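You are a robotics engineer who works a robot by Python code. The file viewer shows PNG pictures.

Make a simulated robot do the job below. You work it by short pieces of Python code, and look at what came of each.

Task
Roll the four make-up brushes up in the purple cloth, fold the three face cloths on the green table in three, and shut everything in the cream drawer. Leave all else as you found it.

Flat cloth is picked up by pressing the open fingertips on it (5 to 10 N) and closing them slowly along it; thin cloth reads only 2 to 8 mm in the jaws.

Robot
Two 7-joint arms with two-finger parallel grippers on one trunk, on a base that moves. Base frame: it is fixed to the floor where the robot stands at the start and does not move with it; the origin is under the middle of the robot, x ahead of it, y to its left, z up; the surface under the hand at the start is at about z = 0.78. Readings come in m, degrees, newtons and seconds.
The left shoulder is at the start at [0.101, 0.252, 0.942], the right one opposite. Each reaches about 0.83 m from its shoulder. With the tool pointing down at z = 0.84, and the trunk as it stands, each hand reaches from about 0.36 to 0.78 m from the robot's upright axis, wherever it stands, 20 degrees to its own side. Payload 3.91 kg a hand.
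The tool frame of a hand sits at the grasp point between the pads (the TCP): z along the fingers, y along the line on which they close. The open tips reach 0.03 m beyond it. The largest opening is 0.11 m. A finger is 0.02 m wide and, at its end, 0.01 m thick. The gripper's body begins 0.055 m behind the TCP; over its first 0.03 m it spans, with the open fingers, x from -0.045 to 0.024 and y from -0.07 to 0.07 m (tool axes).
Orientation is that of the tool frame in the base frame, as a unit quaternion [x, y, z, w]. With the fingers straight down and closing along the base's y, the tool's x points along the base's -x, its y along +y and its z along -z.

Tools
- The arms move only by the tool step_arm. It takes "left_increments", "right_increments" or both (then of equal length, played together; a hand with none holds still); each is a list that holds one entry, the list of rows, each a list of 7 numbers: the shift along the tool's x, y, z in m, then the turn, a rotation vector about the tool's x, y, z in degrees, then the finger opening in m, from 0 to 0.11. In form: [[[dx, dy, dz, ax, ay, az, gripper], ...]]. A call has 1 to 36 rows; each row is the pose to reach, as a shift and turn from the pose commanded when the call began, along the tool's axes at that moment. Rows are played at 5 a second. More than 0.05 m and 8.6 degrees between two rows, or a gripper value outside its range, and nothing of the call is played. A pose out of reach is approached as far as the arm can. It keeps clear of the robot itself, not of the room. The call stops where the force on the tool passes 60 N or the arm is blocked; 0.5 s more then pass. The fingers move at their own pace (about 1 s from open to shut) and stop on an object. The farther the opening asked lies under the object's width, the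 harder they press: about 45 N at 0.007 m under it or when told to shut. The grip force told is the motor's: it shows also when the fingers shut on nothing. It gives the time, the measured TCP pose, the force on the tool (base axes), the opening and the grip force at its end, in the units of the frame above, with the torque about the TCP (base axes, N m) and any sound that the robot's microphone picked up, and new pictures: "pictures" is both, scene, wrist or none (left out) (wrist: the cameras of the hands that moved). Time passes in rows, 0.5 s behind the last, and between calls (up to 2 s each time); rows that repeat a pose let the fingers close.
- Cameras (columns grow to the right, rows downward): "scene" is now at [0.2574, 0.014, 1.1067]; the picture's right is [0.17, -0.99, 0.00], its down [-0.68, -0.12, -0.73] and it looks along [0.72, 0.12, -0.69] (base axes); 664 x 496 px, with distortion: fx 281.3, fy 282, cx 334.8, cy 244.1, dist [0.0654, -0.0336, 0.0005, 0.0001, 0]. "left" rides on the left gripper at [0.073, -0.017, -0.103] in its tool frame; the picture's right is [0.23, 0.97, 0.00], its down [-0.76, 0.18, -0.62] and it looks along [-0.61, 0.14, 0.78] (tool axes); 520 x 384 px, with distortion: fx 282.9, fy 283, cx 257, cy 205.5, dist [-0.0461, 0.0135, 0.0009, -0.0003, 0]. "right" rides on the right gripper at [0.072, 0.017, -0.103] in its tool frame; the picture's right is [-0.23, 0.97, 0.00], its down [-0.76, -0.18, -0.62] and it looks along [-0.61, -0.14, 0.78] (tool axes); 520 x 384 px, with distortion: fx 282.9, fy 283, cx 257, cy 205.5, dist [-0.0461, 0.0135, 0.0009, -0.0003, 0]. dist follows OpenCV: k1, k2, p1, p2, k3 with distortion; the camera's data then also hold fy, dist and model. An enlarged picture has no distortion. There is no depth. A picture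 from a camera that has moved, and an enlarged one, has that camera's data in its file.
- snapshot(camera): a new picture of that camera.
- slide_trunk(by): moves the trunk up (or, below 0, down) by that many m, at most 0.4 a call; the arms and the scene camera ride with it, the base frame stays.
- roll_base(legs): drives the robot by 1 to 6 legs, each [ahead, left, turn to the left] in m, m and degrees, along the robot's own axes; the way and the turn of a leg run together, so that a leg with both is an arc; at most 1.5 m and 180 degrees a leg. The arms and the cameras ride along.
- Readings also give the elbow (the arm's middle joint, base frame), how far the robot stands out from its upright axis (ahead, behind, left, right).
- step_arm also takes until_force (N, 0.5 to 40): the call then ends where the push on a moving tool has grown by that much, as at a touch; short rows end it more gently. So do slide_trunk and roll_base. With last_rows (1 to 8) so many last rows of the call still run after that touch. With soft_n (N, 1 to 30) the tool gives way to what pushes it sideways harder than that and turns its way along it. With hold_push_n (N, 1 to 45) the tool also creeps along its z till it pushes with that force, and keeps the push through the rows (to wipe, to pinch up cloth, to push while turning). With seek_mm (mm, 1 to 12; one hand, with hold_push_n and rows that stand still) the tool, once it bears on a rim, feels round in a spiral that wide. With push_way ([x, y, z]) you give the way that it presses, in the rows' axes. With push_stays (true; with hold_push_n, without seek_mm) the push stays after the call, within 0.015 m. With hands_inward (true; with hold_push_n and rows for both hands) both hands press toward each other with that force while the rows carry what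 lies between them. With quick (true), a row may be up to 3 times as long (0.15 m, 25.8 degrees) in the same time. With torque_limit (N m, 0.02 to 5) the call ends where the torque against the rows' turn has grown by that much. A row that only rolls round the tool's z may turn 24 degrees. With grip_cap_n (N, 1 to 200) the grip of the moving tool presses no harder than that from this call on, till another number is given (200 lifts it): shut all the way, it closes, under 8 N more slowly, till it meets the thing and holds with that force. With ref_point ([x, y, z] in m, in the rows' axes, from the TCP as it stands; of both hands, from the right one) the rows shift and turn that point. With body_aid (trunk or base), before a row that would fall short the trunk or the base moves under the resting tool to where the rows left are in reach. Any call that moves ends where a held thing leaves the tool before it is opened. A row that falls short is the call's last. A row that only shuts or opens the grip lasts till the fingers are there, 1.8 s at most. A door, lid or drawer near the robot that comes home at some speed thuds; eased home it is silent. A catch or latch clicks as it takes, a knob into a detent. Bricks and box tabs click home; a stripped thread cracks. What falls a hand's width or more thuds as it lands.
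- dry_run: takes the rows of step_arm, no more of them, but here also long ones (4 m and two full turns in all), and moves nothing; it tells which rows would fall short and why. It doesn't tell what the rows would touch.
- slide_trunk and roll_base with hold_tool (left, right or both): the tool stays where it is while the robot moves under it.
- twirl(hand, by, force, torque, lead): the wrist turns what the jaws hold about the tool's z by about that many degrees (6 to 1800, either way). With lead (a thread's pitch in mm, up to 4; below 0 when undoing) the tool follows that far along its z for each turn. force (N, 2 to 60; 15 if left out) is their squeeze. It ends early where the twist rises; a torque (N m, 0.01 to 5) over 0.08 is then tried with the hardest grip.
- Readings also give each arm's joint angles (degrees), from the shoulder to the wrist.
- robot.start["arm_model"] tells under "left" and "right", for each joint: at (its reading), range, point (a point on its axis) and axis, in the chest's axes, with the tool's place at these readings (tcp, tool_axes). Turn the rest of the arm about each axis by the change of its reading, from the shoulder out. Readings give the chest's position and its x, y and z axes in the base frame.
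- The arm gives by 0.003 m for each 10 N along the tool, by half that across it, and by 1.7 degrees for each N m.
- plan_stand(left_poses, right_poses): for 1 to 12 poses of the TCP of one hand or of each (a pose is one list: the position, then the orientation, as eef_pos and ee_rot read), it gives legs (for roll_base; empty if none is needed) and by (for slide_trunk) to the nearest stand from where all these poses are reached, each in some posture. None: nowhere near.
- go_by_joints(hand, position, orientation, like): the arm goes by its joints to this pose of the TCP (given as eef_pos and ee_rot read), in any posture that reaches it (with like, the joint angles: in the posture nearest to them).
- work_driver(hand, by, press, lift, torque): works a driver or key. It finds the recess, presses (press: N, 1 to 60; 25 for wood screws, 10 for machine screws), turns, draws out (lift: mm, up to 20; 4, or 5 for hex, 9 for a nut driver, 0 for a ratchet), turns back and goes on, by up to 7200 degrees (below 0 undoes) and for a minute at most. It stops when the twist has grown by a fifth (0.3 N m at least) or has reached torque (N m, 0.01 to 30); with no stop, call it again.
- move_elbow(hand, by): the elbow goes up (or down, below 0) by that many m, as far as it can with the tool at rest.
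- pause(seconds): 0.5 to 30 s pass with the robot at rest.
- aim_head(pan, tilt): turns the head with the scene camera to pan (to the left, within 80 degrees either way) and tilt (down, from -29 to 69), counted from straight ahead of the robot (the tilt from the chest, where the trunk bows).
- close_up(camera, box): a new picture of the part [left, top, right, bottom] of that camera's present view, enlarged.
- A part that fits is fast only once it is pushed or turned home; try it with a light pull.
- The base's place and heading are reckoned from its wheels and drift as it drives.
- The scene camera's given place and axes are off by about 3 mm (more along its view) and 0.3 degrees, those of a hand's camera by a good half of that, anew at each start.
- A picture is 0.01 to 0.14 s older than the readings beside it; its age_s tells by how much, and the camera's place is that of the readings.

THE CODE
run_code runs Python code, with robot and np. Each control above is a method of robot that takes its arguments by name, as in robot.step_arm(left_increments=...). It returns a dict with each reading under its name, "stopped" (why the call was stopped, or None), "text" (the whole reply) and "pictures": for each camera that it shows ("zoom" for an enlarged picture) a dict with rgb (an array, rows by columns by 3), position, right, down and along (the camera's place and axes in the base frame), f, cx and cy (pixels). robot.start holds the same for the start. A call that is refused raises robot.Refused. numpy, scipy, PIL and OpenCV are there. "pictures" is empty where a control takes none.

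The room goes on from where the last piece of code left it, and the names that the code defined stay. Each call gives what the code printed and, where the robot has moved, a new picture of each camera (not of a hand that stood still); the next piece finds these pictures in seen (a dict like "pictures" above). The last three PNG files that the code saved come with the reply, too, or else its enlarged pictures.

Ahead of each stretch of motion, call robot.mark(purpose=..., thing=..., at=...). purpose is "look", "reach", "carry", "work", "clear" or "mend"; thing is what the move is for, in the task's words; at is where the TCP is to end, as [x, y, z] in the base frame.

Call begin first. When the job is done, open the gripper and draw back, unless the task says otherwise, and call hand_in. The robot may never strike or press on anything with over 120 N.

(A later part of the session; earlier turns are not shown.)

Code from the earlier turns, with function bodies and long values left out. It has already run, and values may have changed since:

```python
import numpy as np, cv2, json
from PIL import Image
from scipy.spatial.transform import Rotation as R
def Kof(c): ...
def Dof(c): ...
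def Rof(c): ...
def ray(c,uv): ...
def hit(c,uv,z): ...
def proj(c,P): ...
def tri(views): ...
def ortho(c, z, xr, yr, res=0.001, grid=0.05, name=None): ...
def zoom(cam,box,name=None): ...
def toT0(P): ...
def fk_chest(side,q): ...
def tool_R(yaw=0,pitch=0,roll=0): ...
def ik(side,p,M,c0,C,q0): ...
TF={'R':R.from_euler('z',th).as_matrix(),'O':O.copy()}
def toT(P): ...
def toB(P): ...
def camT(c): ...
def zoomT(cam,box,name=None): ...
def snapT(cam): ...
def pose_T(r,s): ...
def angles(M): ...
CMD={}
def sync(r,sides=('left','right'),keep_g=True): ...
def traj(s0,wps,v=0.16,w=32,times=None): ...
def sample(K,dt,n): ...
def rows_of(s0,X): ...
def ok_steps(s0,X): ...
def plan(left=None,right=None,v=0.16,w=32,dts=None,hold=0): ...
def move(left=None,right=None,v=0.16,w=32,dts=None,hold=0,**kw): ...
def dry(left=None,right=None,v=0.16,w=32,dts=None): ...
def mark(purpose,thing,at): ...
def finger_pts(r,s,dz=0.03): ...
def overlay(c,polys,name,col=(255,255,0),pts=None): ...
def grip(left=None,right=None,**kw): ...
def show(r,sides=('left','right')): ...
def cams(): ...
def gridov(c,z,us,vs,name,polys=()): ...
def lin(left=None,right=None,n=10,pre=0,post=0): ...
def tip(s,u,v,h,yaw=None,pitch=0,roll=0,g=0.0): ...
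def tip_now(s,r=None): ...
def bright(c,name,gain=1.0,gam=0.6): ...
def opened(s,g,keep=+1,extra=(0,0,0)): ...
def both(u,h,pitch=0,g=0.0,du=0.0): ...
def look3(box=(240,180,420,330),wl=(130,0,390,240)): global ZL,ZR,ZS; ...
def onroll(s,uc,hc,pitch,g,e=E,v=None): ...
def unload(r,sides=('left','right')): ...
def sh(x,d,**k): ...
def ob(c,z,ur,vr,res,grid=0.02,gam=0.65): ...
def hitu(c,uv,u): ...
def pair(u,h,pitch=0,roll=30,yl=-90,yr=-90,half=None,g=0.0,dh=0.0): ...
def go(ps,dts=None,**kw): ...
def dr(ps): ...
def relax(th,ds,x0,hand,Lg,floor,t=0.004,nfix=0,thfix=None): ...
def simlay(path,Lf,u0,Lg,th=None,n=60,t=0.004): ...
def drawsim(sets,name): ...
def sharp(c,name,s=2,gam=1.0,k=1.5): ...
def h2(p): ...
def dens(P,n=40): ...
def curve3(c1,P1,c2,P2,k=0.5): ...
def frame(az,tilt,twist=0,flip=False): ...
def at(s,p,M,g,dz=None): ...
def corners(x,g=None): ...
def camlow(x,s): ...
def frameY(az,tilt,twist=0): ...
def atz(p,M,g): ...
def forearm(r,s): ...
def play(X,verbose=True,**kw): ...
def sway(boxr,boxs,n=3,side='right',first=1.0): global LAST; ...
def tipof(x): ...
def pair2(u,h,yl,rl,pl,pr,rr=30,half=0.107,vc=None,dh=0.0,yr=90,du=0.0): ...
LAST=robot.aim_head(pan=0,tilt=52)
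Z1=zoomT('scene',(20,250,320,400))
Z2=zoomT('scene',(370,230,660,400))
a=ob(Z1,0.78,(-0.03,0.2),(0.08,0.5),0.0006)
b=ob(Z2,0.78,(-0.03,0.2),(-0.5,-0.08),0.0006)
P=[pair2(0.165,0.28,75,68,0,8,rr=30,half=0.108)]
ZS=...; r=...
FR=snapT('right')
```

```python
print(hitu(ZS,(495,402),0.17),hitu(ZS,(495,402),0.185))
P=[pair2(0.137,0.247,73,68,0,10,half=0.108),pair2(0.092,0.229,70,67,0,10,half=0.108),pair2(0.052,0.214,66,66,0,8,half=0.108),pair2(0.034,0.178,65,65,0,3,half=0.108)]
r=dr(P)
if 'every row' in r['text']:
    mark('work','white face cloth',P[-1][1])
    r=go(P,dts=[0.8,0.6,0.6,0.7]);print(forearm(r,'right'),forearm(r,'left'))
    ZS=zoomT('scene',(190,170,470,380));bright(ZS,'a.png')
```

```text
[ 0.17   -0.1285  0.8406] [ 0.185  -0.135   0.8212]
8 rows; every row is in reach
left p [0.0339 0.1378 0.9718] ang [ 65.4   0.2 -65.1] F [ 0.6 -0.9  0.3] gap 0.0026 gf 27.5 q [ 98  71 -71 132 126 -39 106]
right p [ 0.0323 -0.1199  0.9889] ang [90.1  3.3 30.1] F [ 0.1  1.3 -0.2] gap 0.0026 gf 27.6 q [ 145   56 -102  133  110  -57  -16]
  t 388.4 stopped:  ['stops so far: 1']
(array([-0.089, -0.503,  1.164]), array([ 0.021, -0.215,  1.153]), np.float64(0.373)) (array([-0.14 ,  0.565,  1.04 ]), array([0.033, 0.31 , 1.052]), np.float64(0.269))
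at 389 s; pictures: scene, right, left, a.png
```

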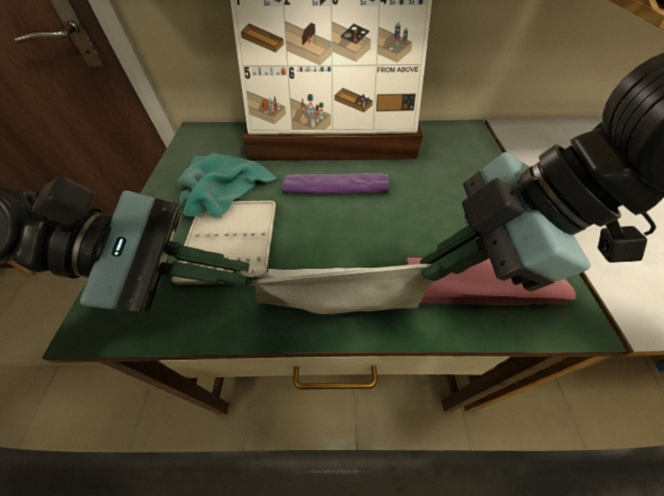

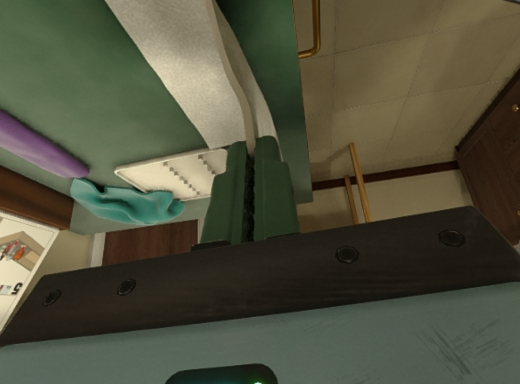

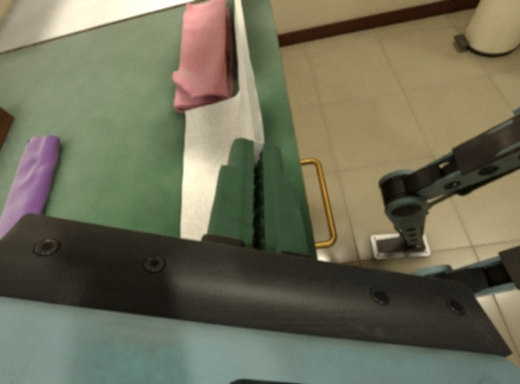

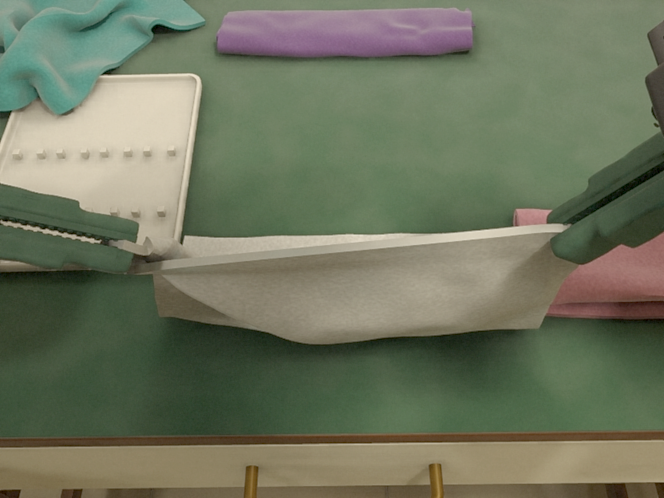

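```python
FL=snapT('left');FR=snapT('right')
print('scene edge',hit(ZS,[(184,237),(300,235),(400,234)],0.784).round(3))
print('left cam',hit(FL,[(187,111),(182,200),(238,96)],0.784).round(3))
print('right cam',hit(FR,[(110,3),(160,80),(208,146)],0.784).round(3))
print('bend',hit(ZS,[(160,317),(310,343),(540,328)],0.80).round(3))
a=ob(FL,0.784,(-0.02,0.22),(-0.2,0.2),0.0007);b=ob(FR,0.784,(-0.02,0.22),(-0.2,0.2),0.0007)
Image.fromarray(np.hstack([a,b])).save('a.png')
```

```text
scene edge [[ 0.157  0.133  0.784]
 [ 0.158  0.039  0.784]
 [ 0.158 -0.043  0.784]]
left cam [[ 0.156 -0.133  0.784]
 [ 0.157  0.023  0.784]
 [ 0.075 -0.142  0.784]]
right cam [[ 0.152 -0.107  0.784]
 [ 0.156 -0.018  0.784]
 [ 0.156  0.124  0.784]]
bend [[ 0.078  0.137  0.8  ]
 [ 0.057  0.029  0.8  ]
 [ 0.066 -0.136  0.8  ]]
at 389 s; pictures: a.png
```

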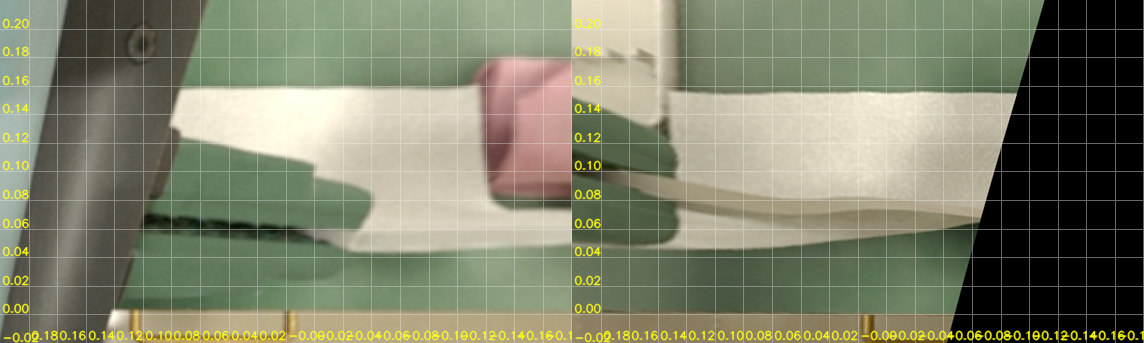

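```python
VC=0.002
P=[pair2(0.058,0.152,68,66,0,0,half=0.108),pair2(0.112,0.126,74,66,0,-5,half=0.108),pair2(0.167,0.09,78,66,0,-8,half=0.108)]
r=dr(P)
if 'every row' in r['text']:
    mark('work','white face cloth',P[-1][1])
    r=go(P,dts=[0.6,0.8,1.0]);print(forearm(r,'right'),forearm(r,'left'))
    ZS=zoomT('scene',(220,180,460,360));bright(ZS,'a.png')
```

```text
8 rows; every row is in reach
left p [0.1672 0.1367 0.8834] ang [ 77.8  -0.1 -66.2] F [ 0.1 -0.  -0.1] gap 0.0026 gf 26.7 q [ 93  53 -73  99 133 -48  96]
right p [ 0.1714 -0.1209  0.9009] ang [89.7 -7.9 30. ] F [0.2 0.9 0. ] gap 0.0026 gf 27.0 q [ 128   40 -104   94  122  -64  -48]
  t 392.0 stopped:  ['stops so far: 1']
(array([-0.012, -0.437,  1.112]), array([ 0.197, -0.215,  1.064]), np.float64(0.284)) (array([-0.069,  0.506,  0.987]), array([0.168, 0.311, 0.96 ]), np.float64(0.18))
at 392 s; pictures: scene, right, left, a.png
```

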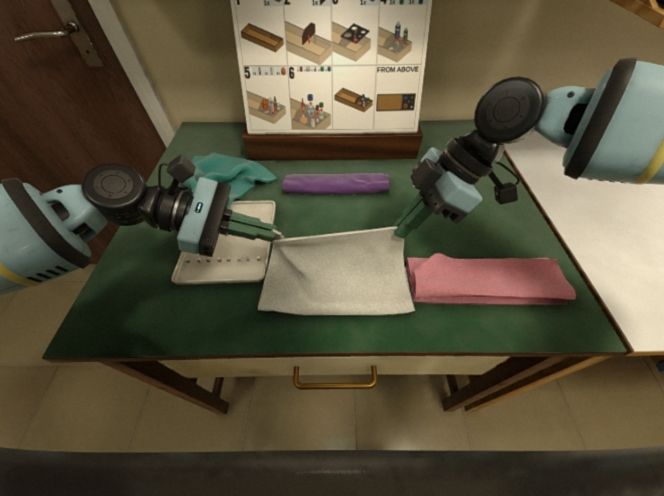

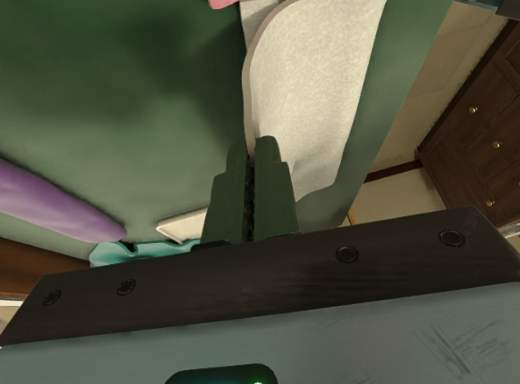

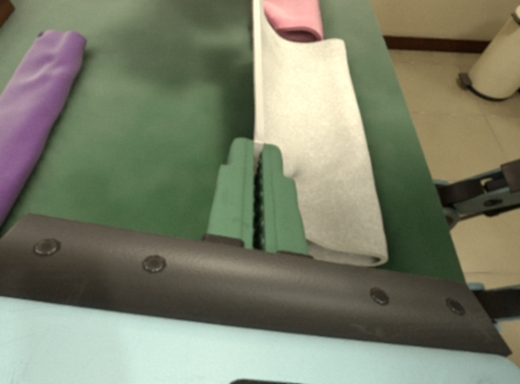

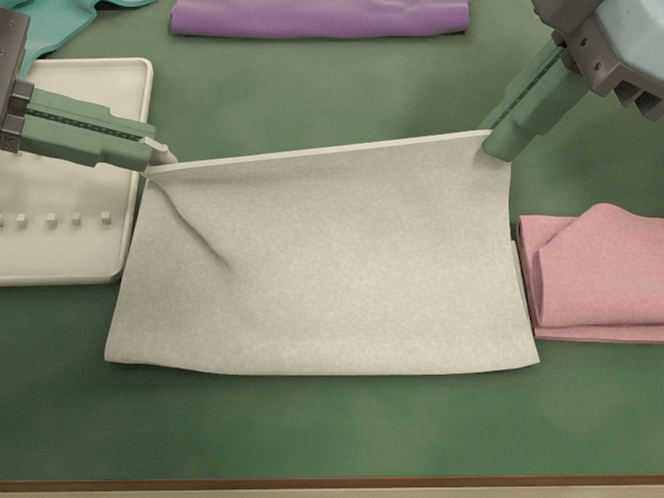

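```python
FL=snapT('left');FR=snapT('right')
print('scene fold',hit(ZS,[(105,360),(230,373),(380,375),(538,362)],0.787).round(3))
print('left cam',hit(FL,[(388,259),(367,150),(344,41)],0.787).round(3))
print('right cam',hit(FR,[(384,5),(360,95),(334,182)],0.787).round(3))
print(hit(ZS,[(513,240)],0.784))
```

```text
scene fold [[ 0.072  0.139  0.787]
 [ 0.062  0.06   0.787]
 [ 0.059 -0.033  0.787]
 [ 0.067 -0.133  0.787]]
left cam [[ 0.066  0.137  0.787]
 [ 0.063  0.033  0.787]
 [ 0.06  -0.137  0.787]]
right cam [[ 0.059 -0.107  0.787]
 [ 0.059 -0.024  0.787]
 [ 0.063  0.157  0.787]]
[[ 0.1602 -0.1334  0.784 ]]
at 392 s; pictures: none, as the robot has not moved
```

```python
def bodylow(x):
    M=tool_R(*x[3:6]);P=np.array([x[:3]+M@np.array([a,b,c]) for a in (-0.045,0.024) for b in (-0.07,0.07) for c in (-0.055,-0.1)])
    return P[np.argmin(P[:,2])].round(3)
P=[pair2(0.162,0.067,75,62,0,-2,half=0.108,dh=0.002),pair2(0.131,0.056,68,55,4,12,rr=28,half=0.108,dh=0.003),pair2(0.098,0.028,58,48,8,24,rr=25,half=0.108,dh=0.004)]
print([bodylow(p[0]) for p in P])
r=dr(P)
if 'every row' in r['text']:
    mark('work','white face cloth',P[-1][1])
    r=go(P,dts=[0.6,0.7,0.8]);print(forearm(r,'right'),forearm(r,'left'))
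    ZS=zoomT('scene',(220,200,460,380));bright(ZS,'a.png')
    ZS2=zoomT('scene',(235,235,335,330));sharp(ZS2,'b.png',s=1.5)
```

```text
[array([0.106, 0.214, 0.836]), array([0.077, 0.216, 0.831]), array([0.051, 0.219, 0.81 ])]
8 rows; every row is in reach
left p [0.0941 0.1313 0.8338] ang [ 58.2   8.  -48.2] F [ 0.  -1.3  0.1] gap 0.0026 gf 26.9 q [100  60 -89 122  92 -35 114]
right p [ 0.0865 -0.1169  0.8378] ang [89.7 24.  25.1] F [ 0.   1.6 -0.2] gap 0.0026 gf 27.2 q [ 128   48 -117  134   48  -48   17]
  t 394.6 stopped:  ['stops so far: 1']
(array([-0.044, -0.476,  1.1  ]), array([ 0.009, -0.19 ,  0.995]), np.float64(0.215)) (array([-0.09 ,  0.531,  1.015]), array([0.068, 0.272, 0.959]), np.float64(0.179))
at 395 s; pictures: scene, right, left, a.png, b.png
```

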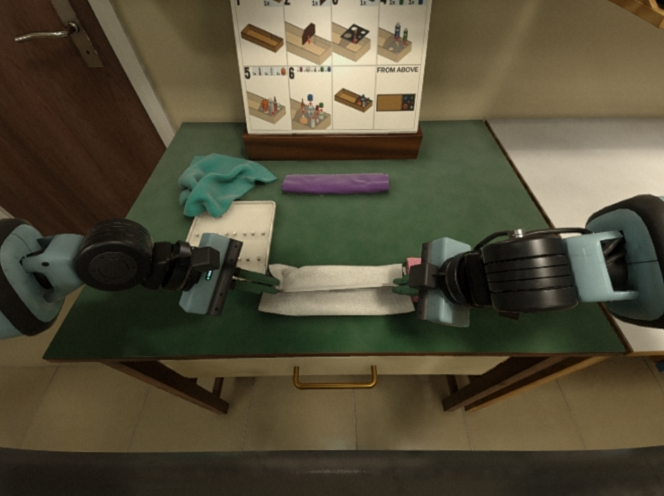

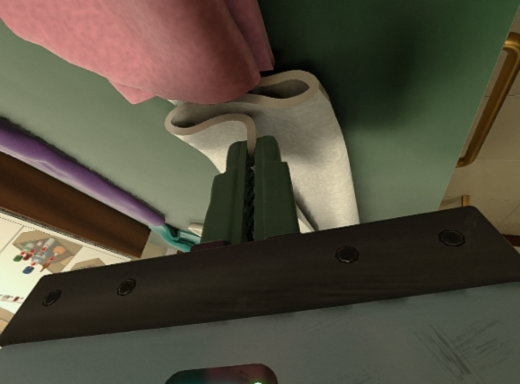

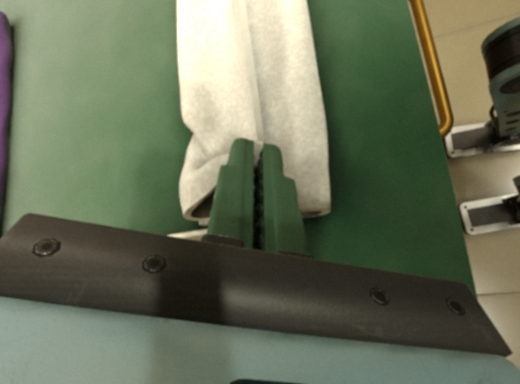

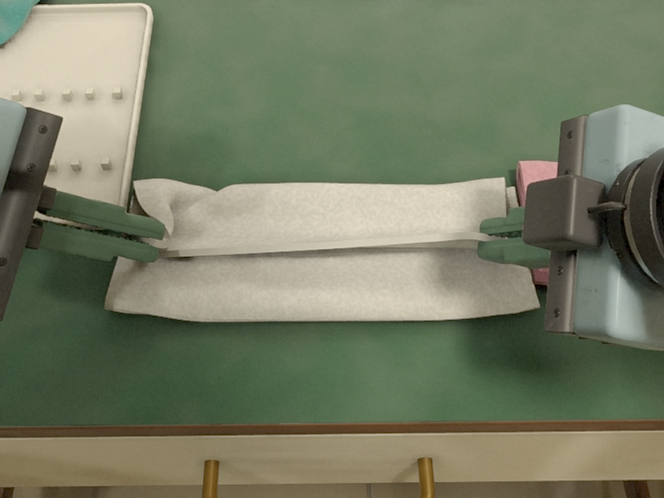

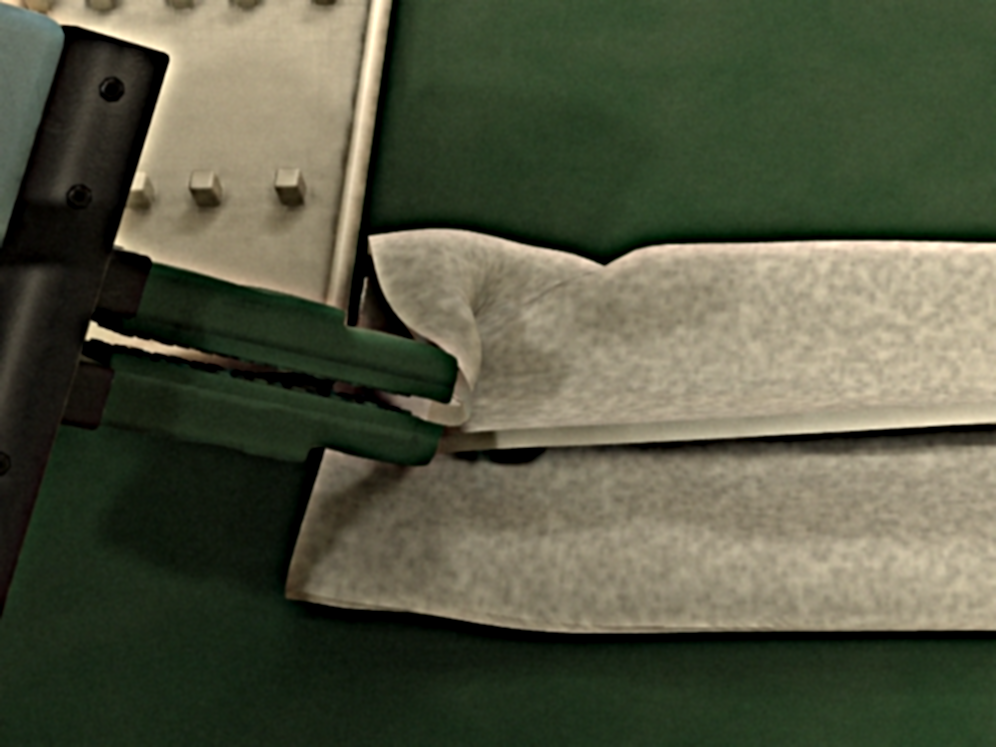

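```python
print(hit(ZS,[(135,180),(330,183),(503,178)],0.80).round(3))
L0=sh(CMD['left'],(-0.008,0,-0.002));R0=sh(CMD['right'],(-0.008,0,-0.003))
sv={k:v.copy() for k,v in CMD.items()};CMD['left']=L0;CMD['right']=R0
L1=opened('left',0.022,keep=(1,0,0));R1=opened('right',0.024,keep=(1,0,0));CMD.update(sv)
L1[2]+=0.008
L2=sh(L1,(-0.015,0.02,0.012));R2=tip('right',0.052,-0.106,0.022,yaw=90,pitch=10,roll=25,g=0.024)
L3=tip('left',0.09,0.17,0.12,yaw=30,pitch=10,roll=-40,g=0.03);R3=tip('right',0.08,-0.13,0.12,yaw=85,pitch=5,roll=25,g=0.03)
print(L1,R1,bodylow(L1),bodylow(L2),corners(L1)[:,2].min(),corners(R1)[:,2].min(),corners(R2)[:,2].min())
r=dry(left=[L0,L1,L2,L3],right=[R0,R1,R2,R3])
if 'every row' in r['text']:
    mark('clear','white face cloth',R3)
    r=move(left=[L0,L1,L2,L3],right=[R0,R1,R2,R3],dts=[0.4,0.6,0.6,1.0])
    ZS=zoomT('scene',(220,200,460,380));bright(ZS,'a.png')
```

```text
[[ 0.158  0.129  0.8  ]
 [ 0.153 -0.004  0.8  ]
 [ 0.156 -0.123  0.8  ]]
[  0.0774   0.1347   0.8342  58.       8.     -48.       0.022 ] [ 0.0677 -0.1157  0.8313 90.     24.     25.      0.024 ] [0.035 0.222 0.811] [0.02  0.242 0.823] 0.7985350437795737 0.7941090740151323 0.7998114860788592
11 rows; every row is in reach
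left p [0.0851 0.1881 0.9239] ang [ 30.1  10.2 -40.1] F [-0.1  0.2 -0.2] gap 0.029 gf 0.0 q [112  69 -83 129  98 -51  90]
right p [ 0.0779 -0.1423  0.9327] ang [85.1  5.1 25.1] F [-0.   0.3  0. ] gap 0.0304 gf 0.2 q [ 145   53 -114  126  104  -53  -17]
  t 398.2 stopped:  ['stops so far: 1']
at 398 s; pictures: scene, right, left, a.png
```

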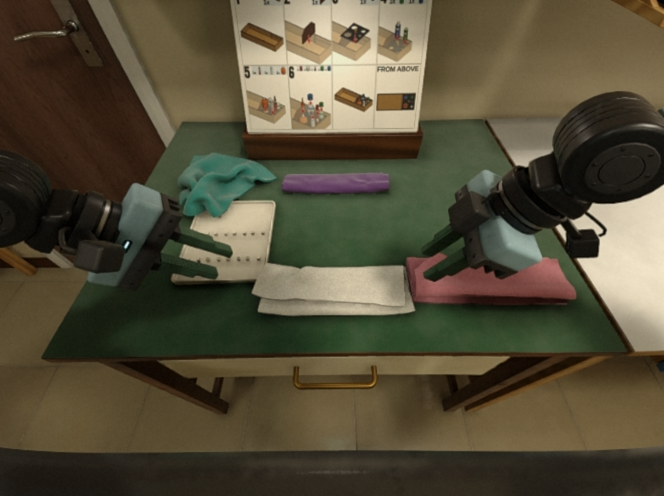

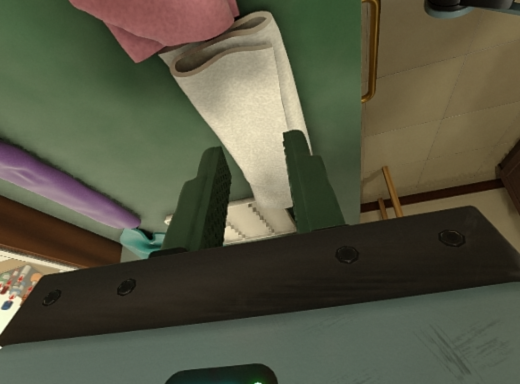

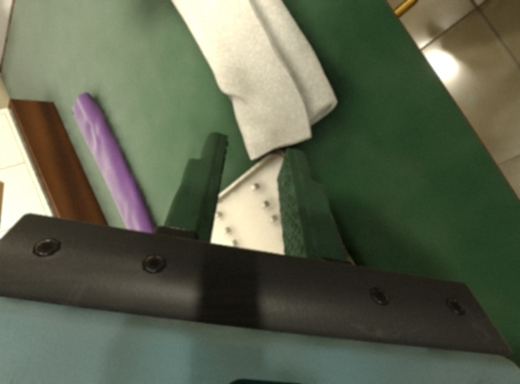

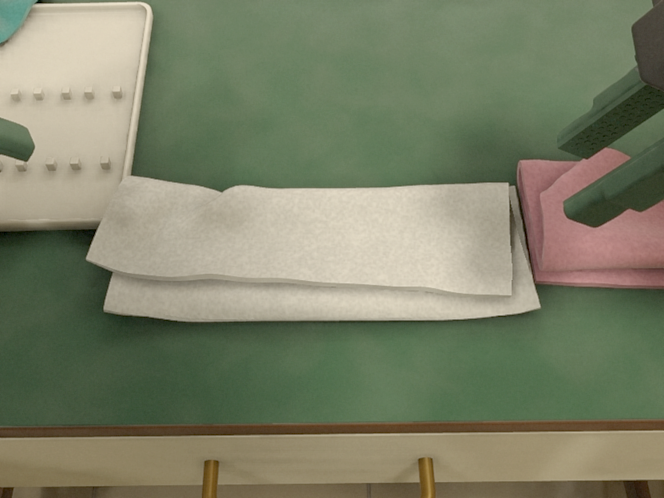

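```python
print('top edge',hit(ZS,[(87,260),(150,279),(330,285),(511,295)],0.796).round(3))
print('fold2',hit(ZS,[(128,177),(222,191),(330,187),(509,183)],0.794).round(3))
print('fold1',hit(ZS,[(104,309),(200,321),(400,320),(540,308)],0.787).round(3))
ZT=zoomT('scene',(170,140,285,226));sharp(ZT,'a.png')
ZTR=zoomT('right',(110,200,200,270));
Image.fromarray(ob(ZT,0.79,(0.26,0.58),(0.1,0.46),0.0005)).save('b.png')
```

```text
top edge [[ 0.099  0.152  0.796]
 [ 0.085  0.11   0.796]
 [ 0.079 -0.002  0.796]
 [ 0.071 -0.114  0.796]]
fold2 [[ 0.164  0.135  0.794]
 [ 0.151  0.069  0.794]
 [ 0.153 -0.004  0.794]
 [ 0.155 -0.127  0.794]]
fold1 [[ 0.069  0.139  0.787]
 [ 0.06   0.078  0.787]
 [ 0.059 -0.045  0.787]
 [ 0.066 -0.134  0.787]]
at 398 s; pictures: a.png, b.png
```

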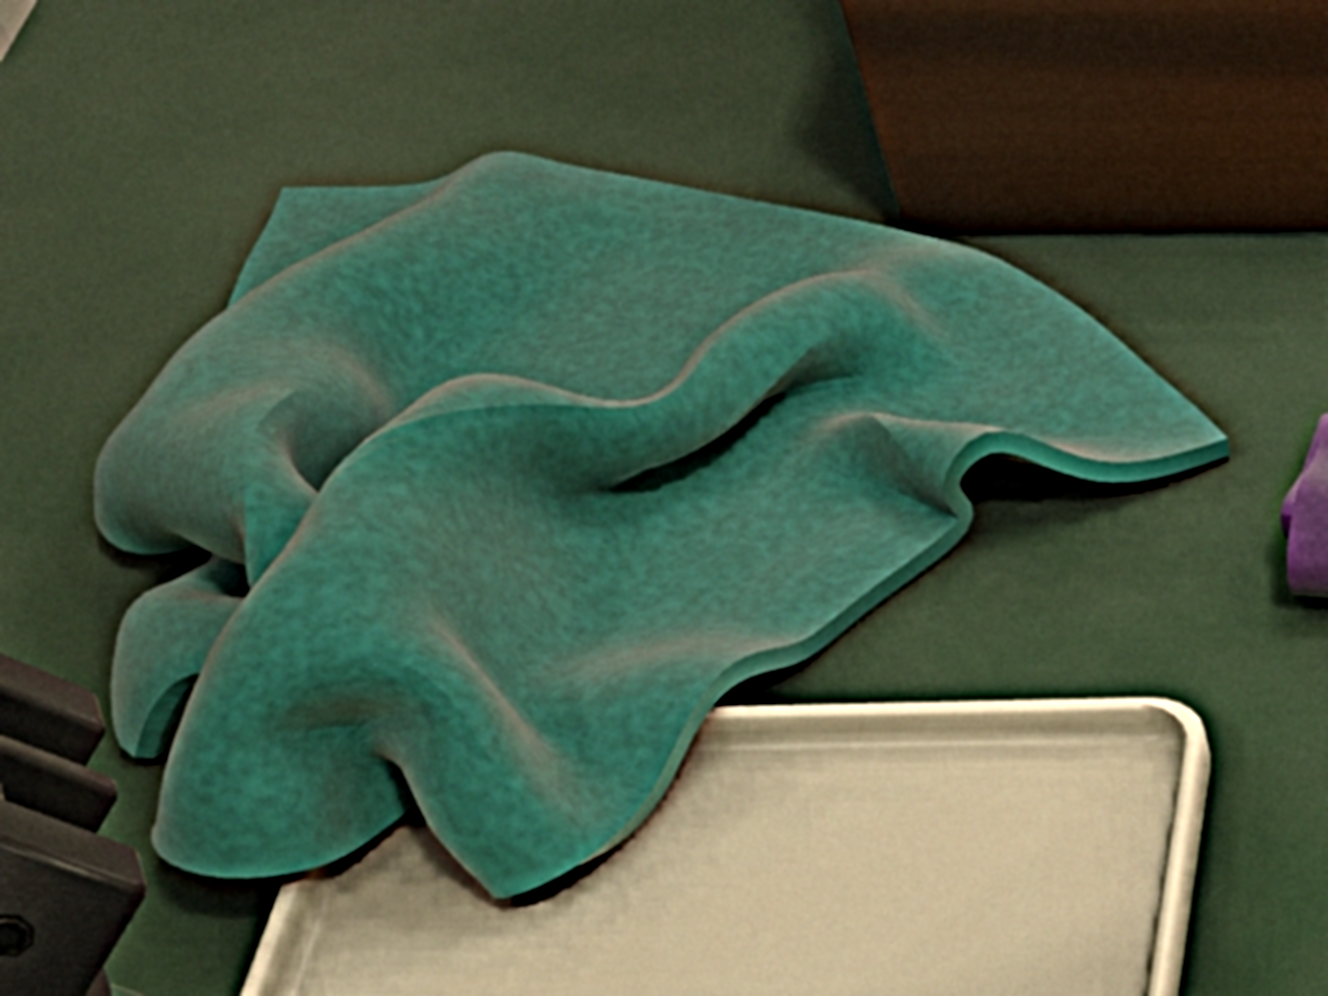

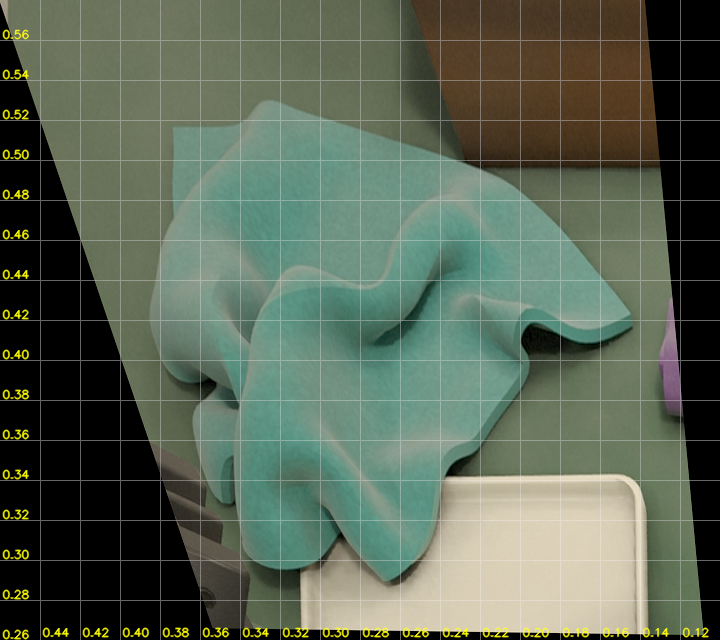

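```python
def poseB(x):
    M=TF['R']@tool_R(*x[3:6]);return [float(a) for a in np.r_[toB(np.array(x[:3])),R.from_matrix(M).as_quat()]]
print(np.array(poseB(CMD['left'])).round(3),LAST['left_eef_pos'],LAST['left_ee_rot'])
r=robot.plan_stand(left_poses=[poseB(tip('left',0.305,0.267,0.005,yaw=-85,roll=-15))],right_poses=[poseB(tip('right',0.42,0.165,0.0,yaw=95,roll=0)),poseB(tip('right',0.41,0.165,0.04,yaw=95,roll=0))])
print(r['text'])
FLp=seen['left'] if 'left' in seen else None
print(hit(FL,[(400,245),(480,220)],0.05))
```

```text
[ 0.552  0.27   0.924 -0.355  0.867 -0.35   0.024] [0.5523, 0.2695, 0.9239] [-0.356, 0.866, -0.351, 0.025]
legs: [[0.225, 0.075, 0.0], [0.0, 0.0, 15.0]]
by: 0.0
[[-0.3571 -0.1407  0.05  ]
 [-0.6954 -0.2429  0.05  ]]
at 398 s; pictures: scene
```

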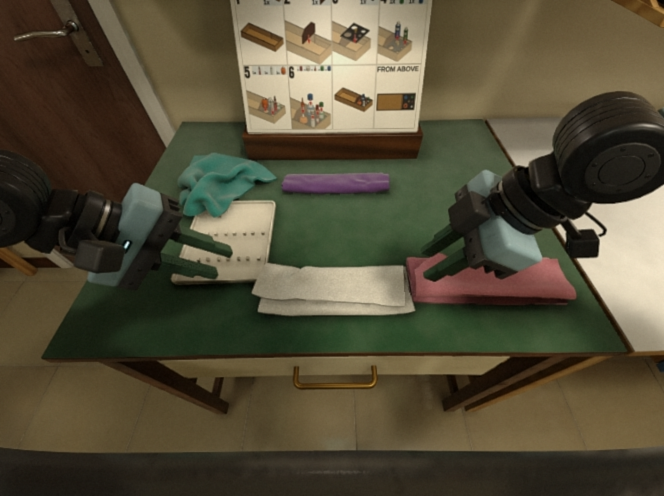

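```python
def basepos(): 
    return toT(np.r_[LAST['robot x, y, heading'][:2],0])[:2]
def dry_at(b,left=None,right=None):
    d=np.r_[basepos()-np.array(b),0]
    return dry(left=None if left is None else [sh(x,d) for x in left],right=None if right is None else [sh(x,d) for x in right])
print(basepos())
for b in ((-0.29,0.33),(-0.27,0.33),(-0.27,0.28)):
    print(b)
    dry_at(b,left=[tip('left',0.305,0.267,0.005,yaw=-85,roll=-15)],right=[tip('right',0.42,0.165,0.0,yaw=95,roll=0)])
```

```text
[-0.3495  0.0092]
(-0.29, 0.33)
22 rows; right hand would fall short: row 21, 22 (row 21: the arm is stretched; short by 0.008 m and 1.0 degrees; the last pose is in reach with the trunk moved by -0.05 m; with body_aid the robot looks for a place from which the rows are in reach)
(-0.27, 0.33)
22 rows; every row is in reach
(-0.27, 0.28)
22 rows; every row is in reach
at 398 s; pictures: scene
```

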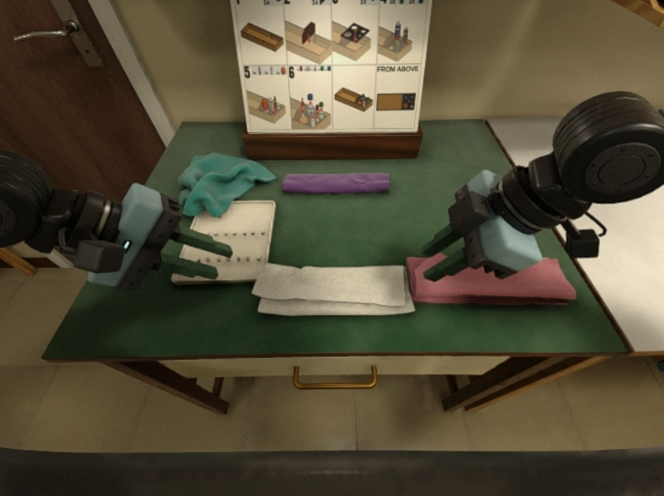

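```python
d=np.array([-0.272,0.298])-basepos()
mark('reach','teal face cloth',sh(CMD['right'],(d[0],d[1],0)))
LAST=robot.roll_base(legs=[[float(d[0]),float(d[1]),0]]);show(LAST);sync(LAST);print(basepos(),LAST['robot x, y, heading'])
ZT=zoomT('scene',(255,135,445,277));sharp(ZT,'a.png',k=1.0)
FS=snapT('scene')
Image.fromarray(np.hstack([ob(ZT,0.784,(0.24,0.56),(0.06,0.42),0.0005),ob(FS,0.78,(-0.04,0.6),(-0.2,0.52),0.001,grid=0.04)])).save('b.png')
```

```text
left p [0.1672 0.4798 0.9241] ang [ 30.2  10.2 -40.1] F [0.1 0.4 0.2] gap 0.029 gf 0.1 q [112  69 -83 129  98 -51  90]
right p [0.1604 0.1488 0.9325] ang [85.1  5.  25.1] F [0.1 0.1 0.2] gap 0.0304 gf 0.0 q [ 145   53 -114  126  104  -53  -17]
  t 401.4 stopped:  ['stops so far: 1']
[-0.2683  0.3034] [0.1835, 0.3161, 10.2]
Traceback (most recent call last):
  File "code149", line 7, in <module>
    Image.fromarray(np.hstack([ob(ZT,0.784,(0.24,0.56),(0.06,0.42),0.0005),ob(FS,0.78,(-0.04,0.6),(-0.2,0.52),0.001,grid=0.04)])).save('b.png')
                    ~~~~~~~~~^^^^^^^^^^^^^^^^^^^^^^^^^^^^^^^^^^^^^^^^^^^^^^^^^^^^^^^^^^^^^^^^^^^^^^^^^^^^^^^^^^^^^^^^^^^^^^^^^^^
ValueError: all the input array dimensions except for the concatenation axis must match exactly, but along dimension 0, the array at index 0 has size 641 and the array at index 1 has size 640
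at 401 s; pictures: scene, right, left, a.png
```

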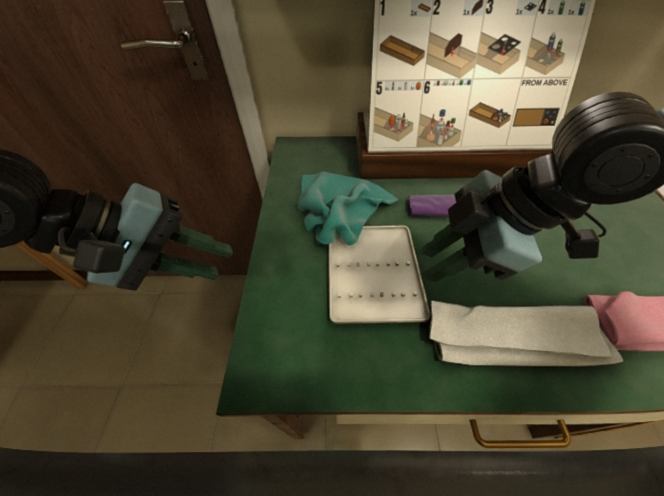

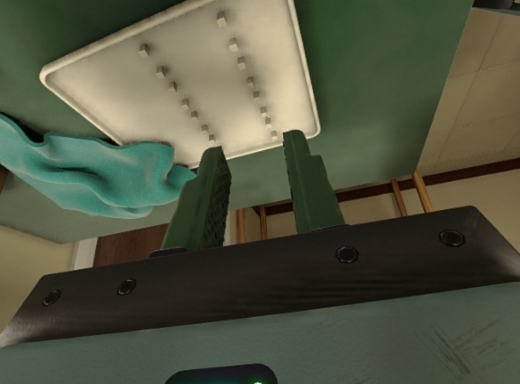

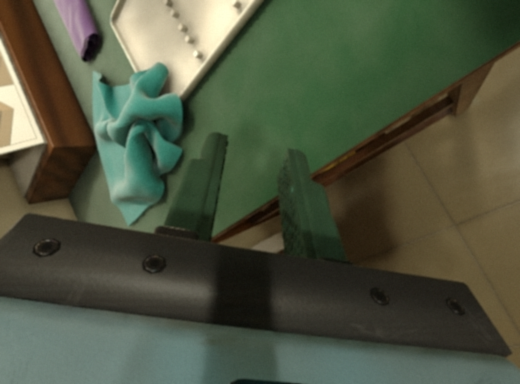

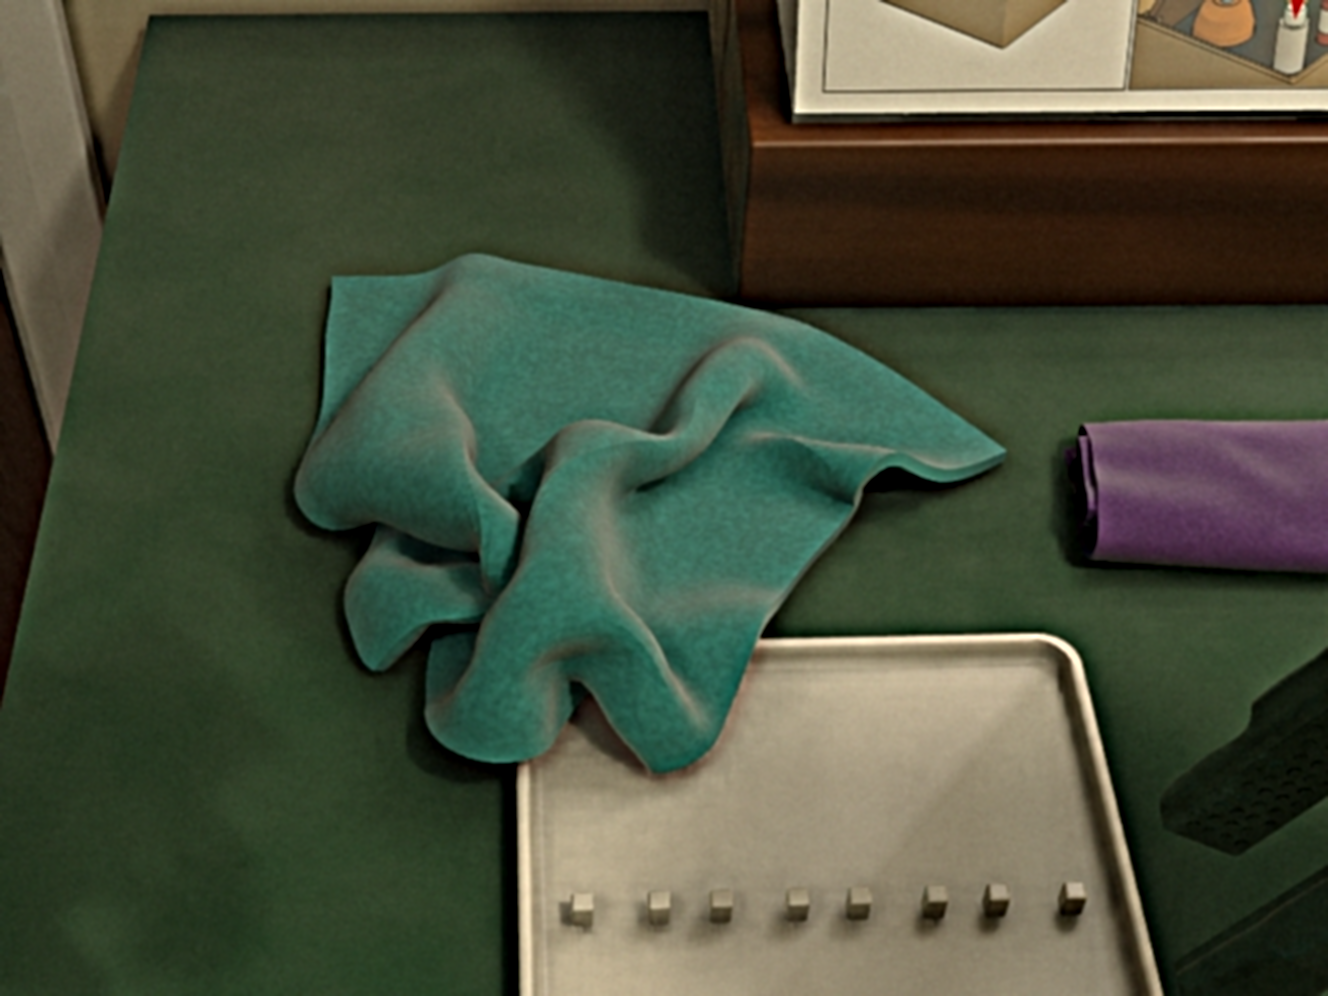

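```python
ZTR=zoomT('right',(0,80,230,250));sharp(ZTR,'a.png',k=1.0,gam=0.8)
ZTL=zoomT('left',(60,30,220,150));sharp(ZTL,'b.png',k=1.0)
A=ob(ZT,0.784,(0.24,0.56),(0.06,0.42),0.0005)[:640];B=ob(FS,0.78,(-0.04,0.6),(-0.2,0.52),0.001,grid=0.04)[:640]
Image.fromarray(np.hstack([A,B])).save('c.png')
```

```text
at 401 s; pictures: a.png, b.png, c.png
```

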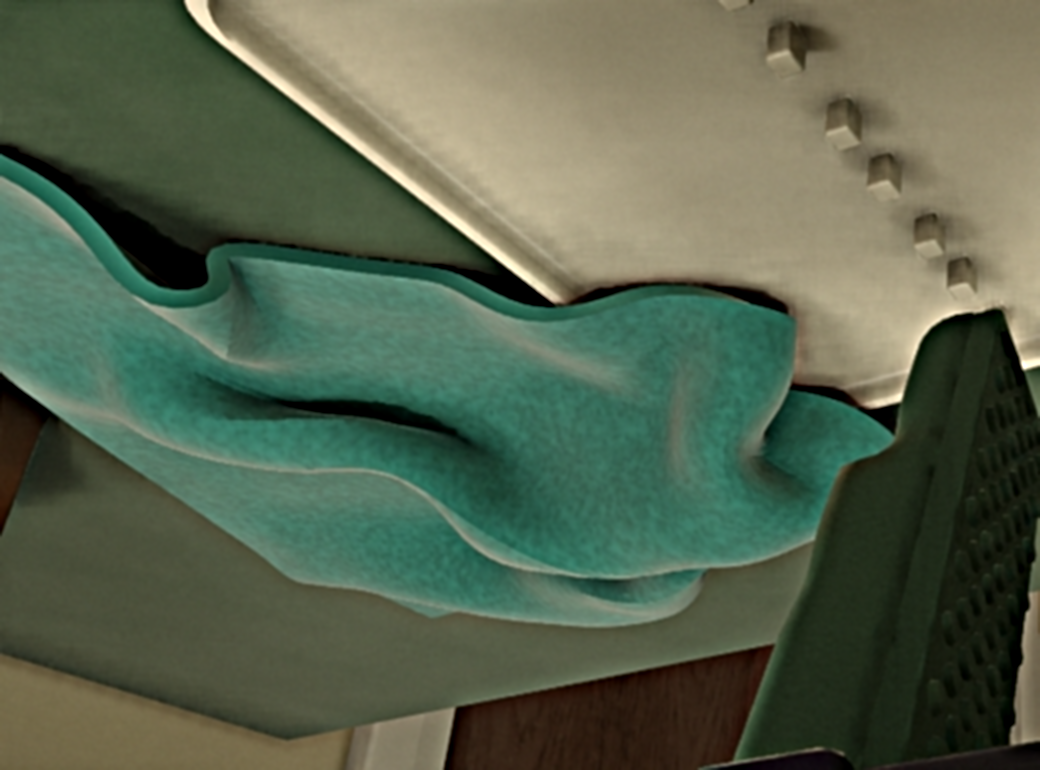

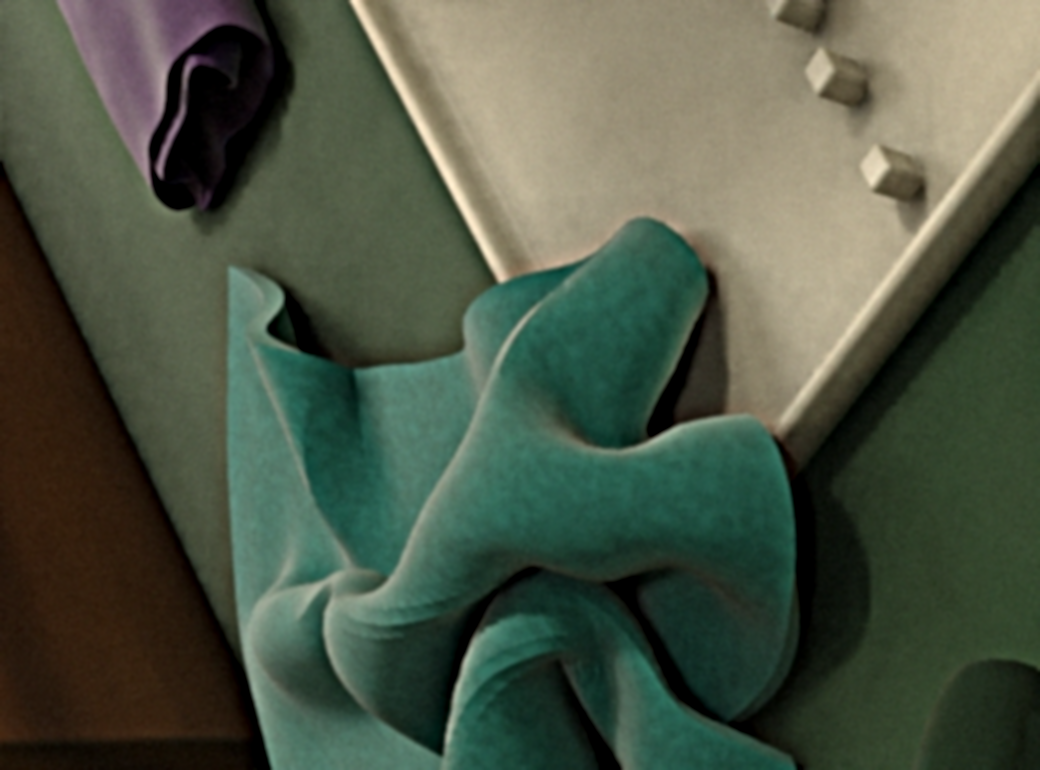

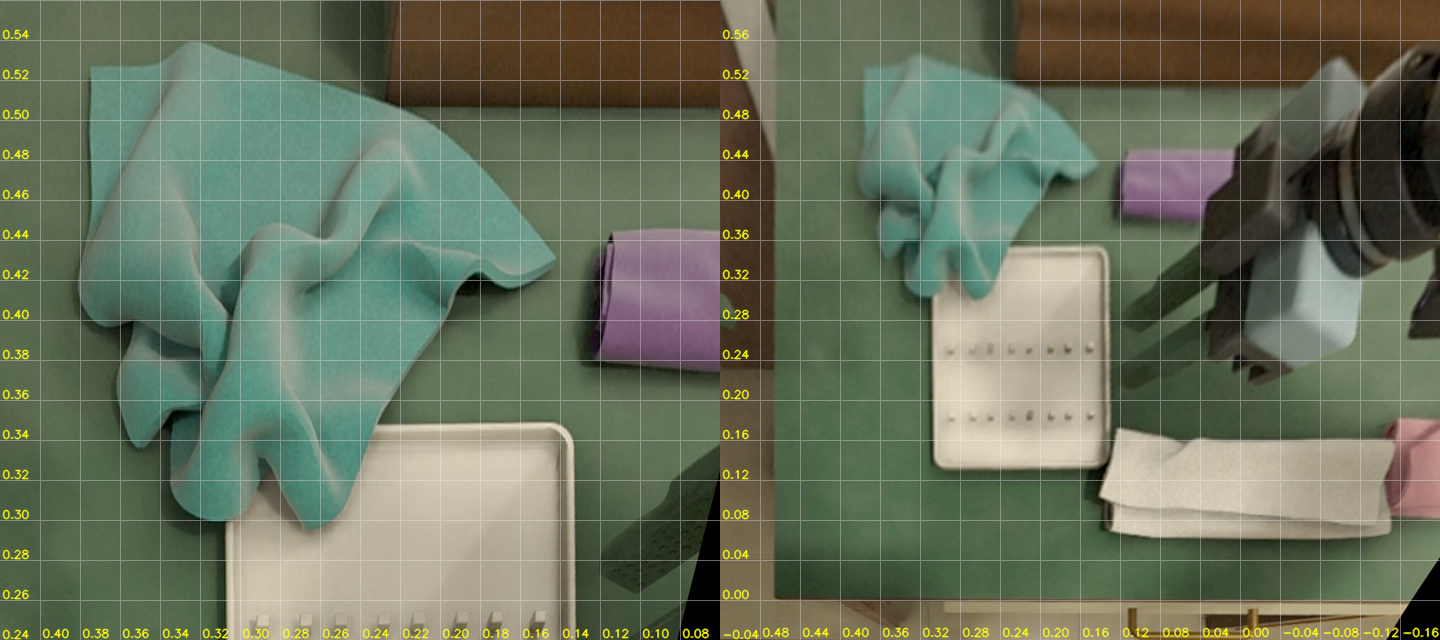

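```python
print('Q s/r',tri([(ZT,h2((655,773))),(ZTR,h2((795,318)))]))
print('Q r/l',tri([(ZTL,h2((708,278))),(ZTR,h2((795,318)))]))
print('Q s/l',tri([(ZT,h2((655,773))),(ZTL,h2((708,278)))]))
print('P',hit(ZT,h2((1005,453)),0.784),hit(ZTL,h2((232,267)),0.784),tri([(ZT,h2((1005,453))),(ZTL,h2((232,267)))]))
print('QR edge',curve3(ZT,[(630,745),(605,710),(580,682)],ZTR,[(795,318),(795,370),(785,410),(763,440)]))
print('QP edge',curve3(ZT,[(690,765),(720,740),(742,690),(755,645)],ZTR,[(795,318),(740,298),(680,288),(610,300),(550,315),(500,300)]))
print('ridge',curve3(ZT,[(700,720),(675,680),(645,630)],ZTR,[(690,330),(680,400),(680,460),(690,520)]))
print('stud base',tri([(ZT,h2((582,925))),(ZTL,h2((915,185)))]), 'stud top',tri([(ZT,h2((582,900))),(ZTL,h2((878,168)))]))
```

```text
Q s/r (array([0.2941, 0.2663, 0.7834]), array([0.0012, 0.0012]))
Q r/l (array([0.293 , 0.2663, 0.7826]), array([0.0001, 0.0001]))
Q s/l (array([0.2941, 0.2663, 0.7833]), array([0.0013, 0.0013]))
P [0.4297 0.1426 0.784 ] [0.4229 0.1465 0.784 ] (array([0.4289, 0.142 , 0.7821]), array([0.002, 0.002]))
QR edge [[0.2973 0.2739 0.7946 0.    ]
 [0.3052 0.2811 0.8011 0.    ]
 [0.3154 0.2881 0.8019 0.    ]]
QP edge [[0.2978 0.2559 0.7842 0.    ]
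 [0.307  0.2464 0.7844 0.    ]
 [0.3245 0.2388 0.7866 0.    ]
 [0.3393 0.234  0.7903 0.    ]]
ridge [[0.3131 0.2522 0.7893 0.0017]
 [0.3212 0.2596 0.7955 0.    ]
 [0.3275 0.2689 0.8109 0.    ]]
stud base (array([0.2445, 0.2888, 0.779 ]), array([0.0007, 0.0007])) stud top (array([0.2444, 0.289 , 0.7896]), array([0.0018, 0.0018]))
at 401 s; pictures: none, as the robot has not moved
```

```python
LQ=tip('left',0.3005,0.266,0.045,yaw=-85,roll=-3,g=0.026)
Lm=tip('left',0.25,0.35,0.11,yaw=-35,pitch=5,roll=-18,g=0.026)
Rm=tip('right',0.30,0.11,0.12,yaw=35,pitch=5,roll=18,g=0.028)
RP=tip('right',0.415,0.115,0.075,yaw=-15,pitch=3,roll=8,g=0.028)
r=dry(left=[Lm,LQ],right=[Rm,RP])
if 'every row' in r['text']:
    mark('reach','teal face cloth',LQ)
    r=move(left=[Lm,LQ],right=[Rm,RP],dts=[1.7,1.7],hold=1)
    ZL=zoomT('left',(140,20,380,200));ZR=zoomT('right',(100,0,400,220))
    LQd=tip('left',0.3005,0.266,0.003,yaw=-85,g=0.026)
    overlay(ZL,[corners(LQd)[[0,1,3,2]],corners(LQd)[[4,5,7,6]]],'a.png',pts=np.array([[0.2935,0.2665,0.783]]))
    bright(ZR,'b.png')
```

```text
22 rows; every row is in reach
left p [0.3008 0.2691 0.8552] ang [-85.2   0.   -2.9] F [-0.2  0.1  0. ] gap 0.026 gf 0.2 q [118   4 -93  67  90 -83 -21]
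right p [0.4135 0.112  0.8899] ang [-14.8   2.9   7.9] F [-0.2  0.5 -0.1] gap 0.0274 gf 0.1 q [ 133   17 -122   51  124  -70   40]
  t 406.7 stopped:  ['stops so far: 1']
at 407 s; pictures: scene, right, left, a.png, b.png
```

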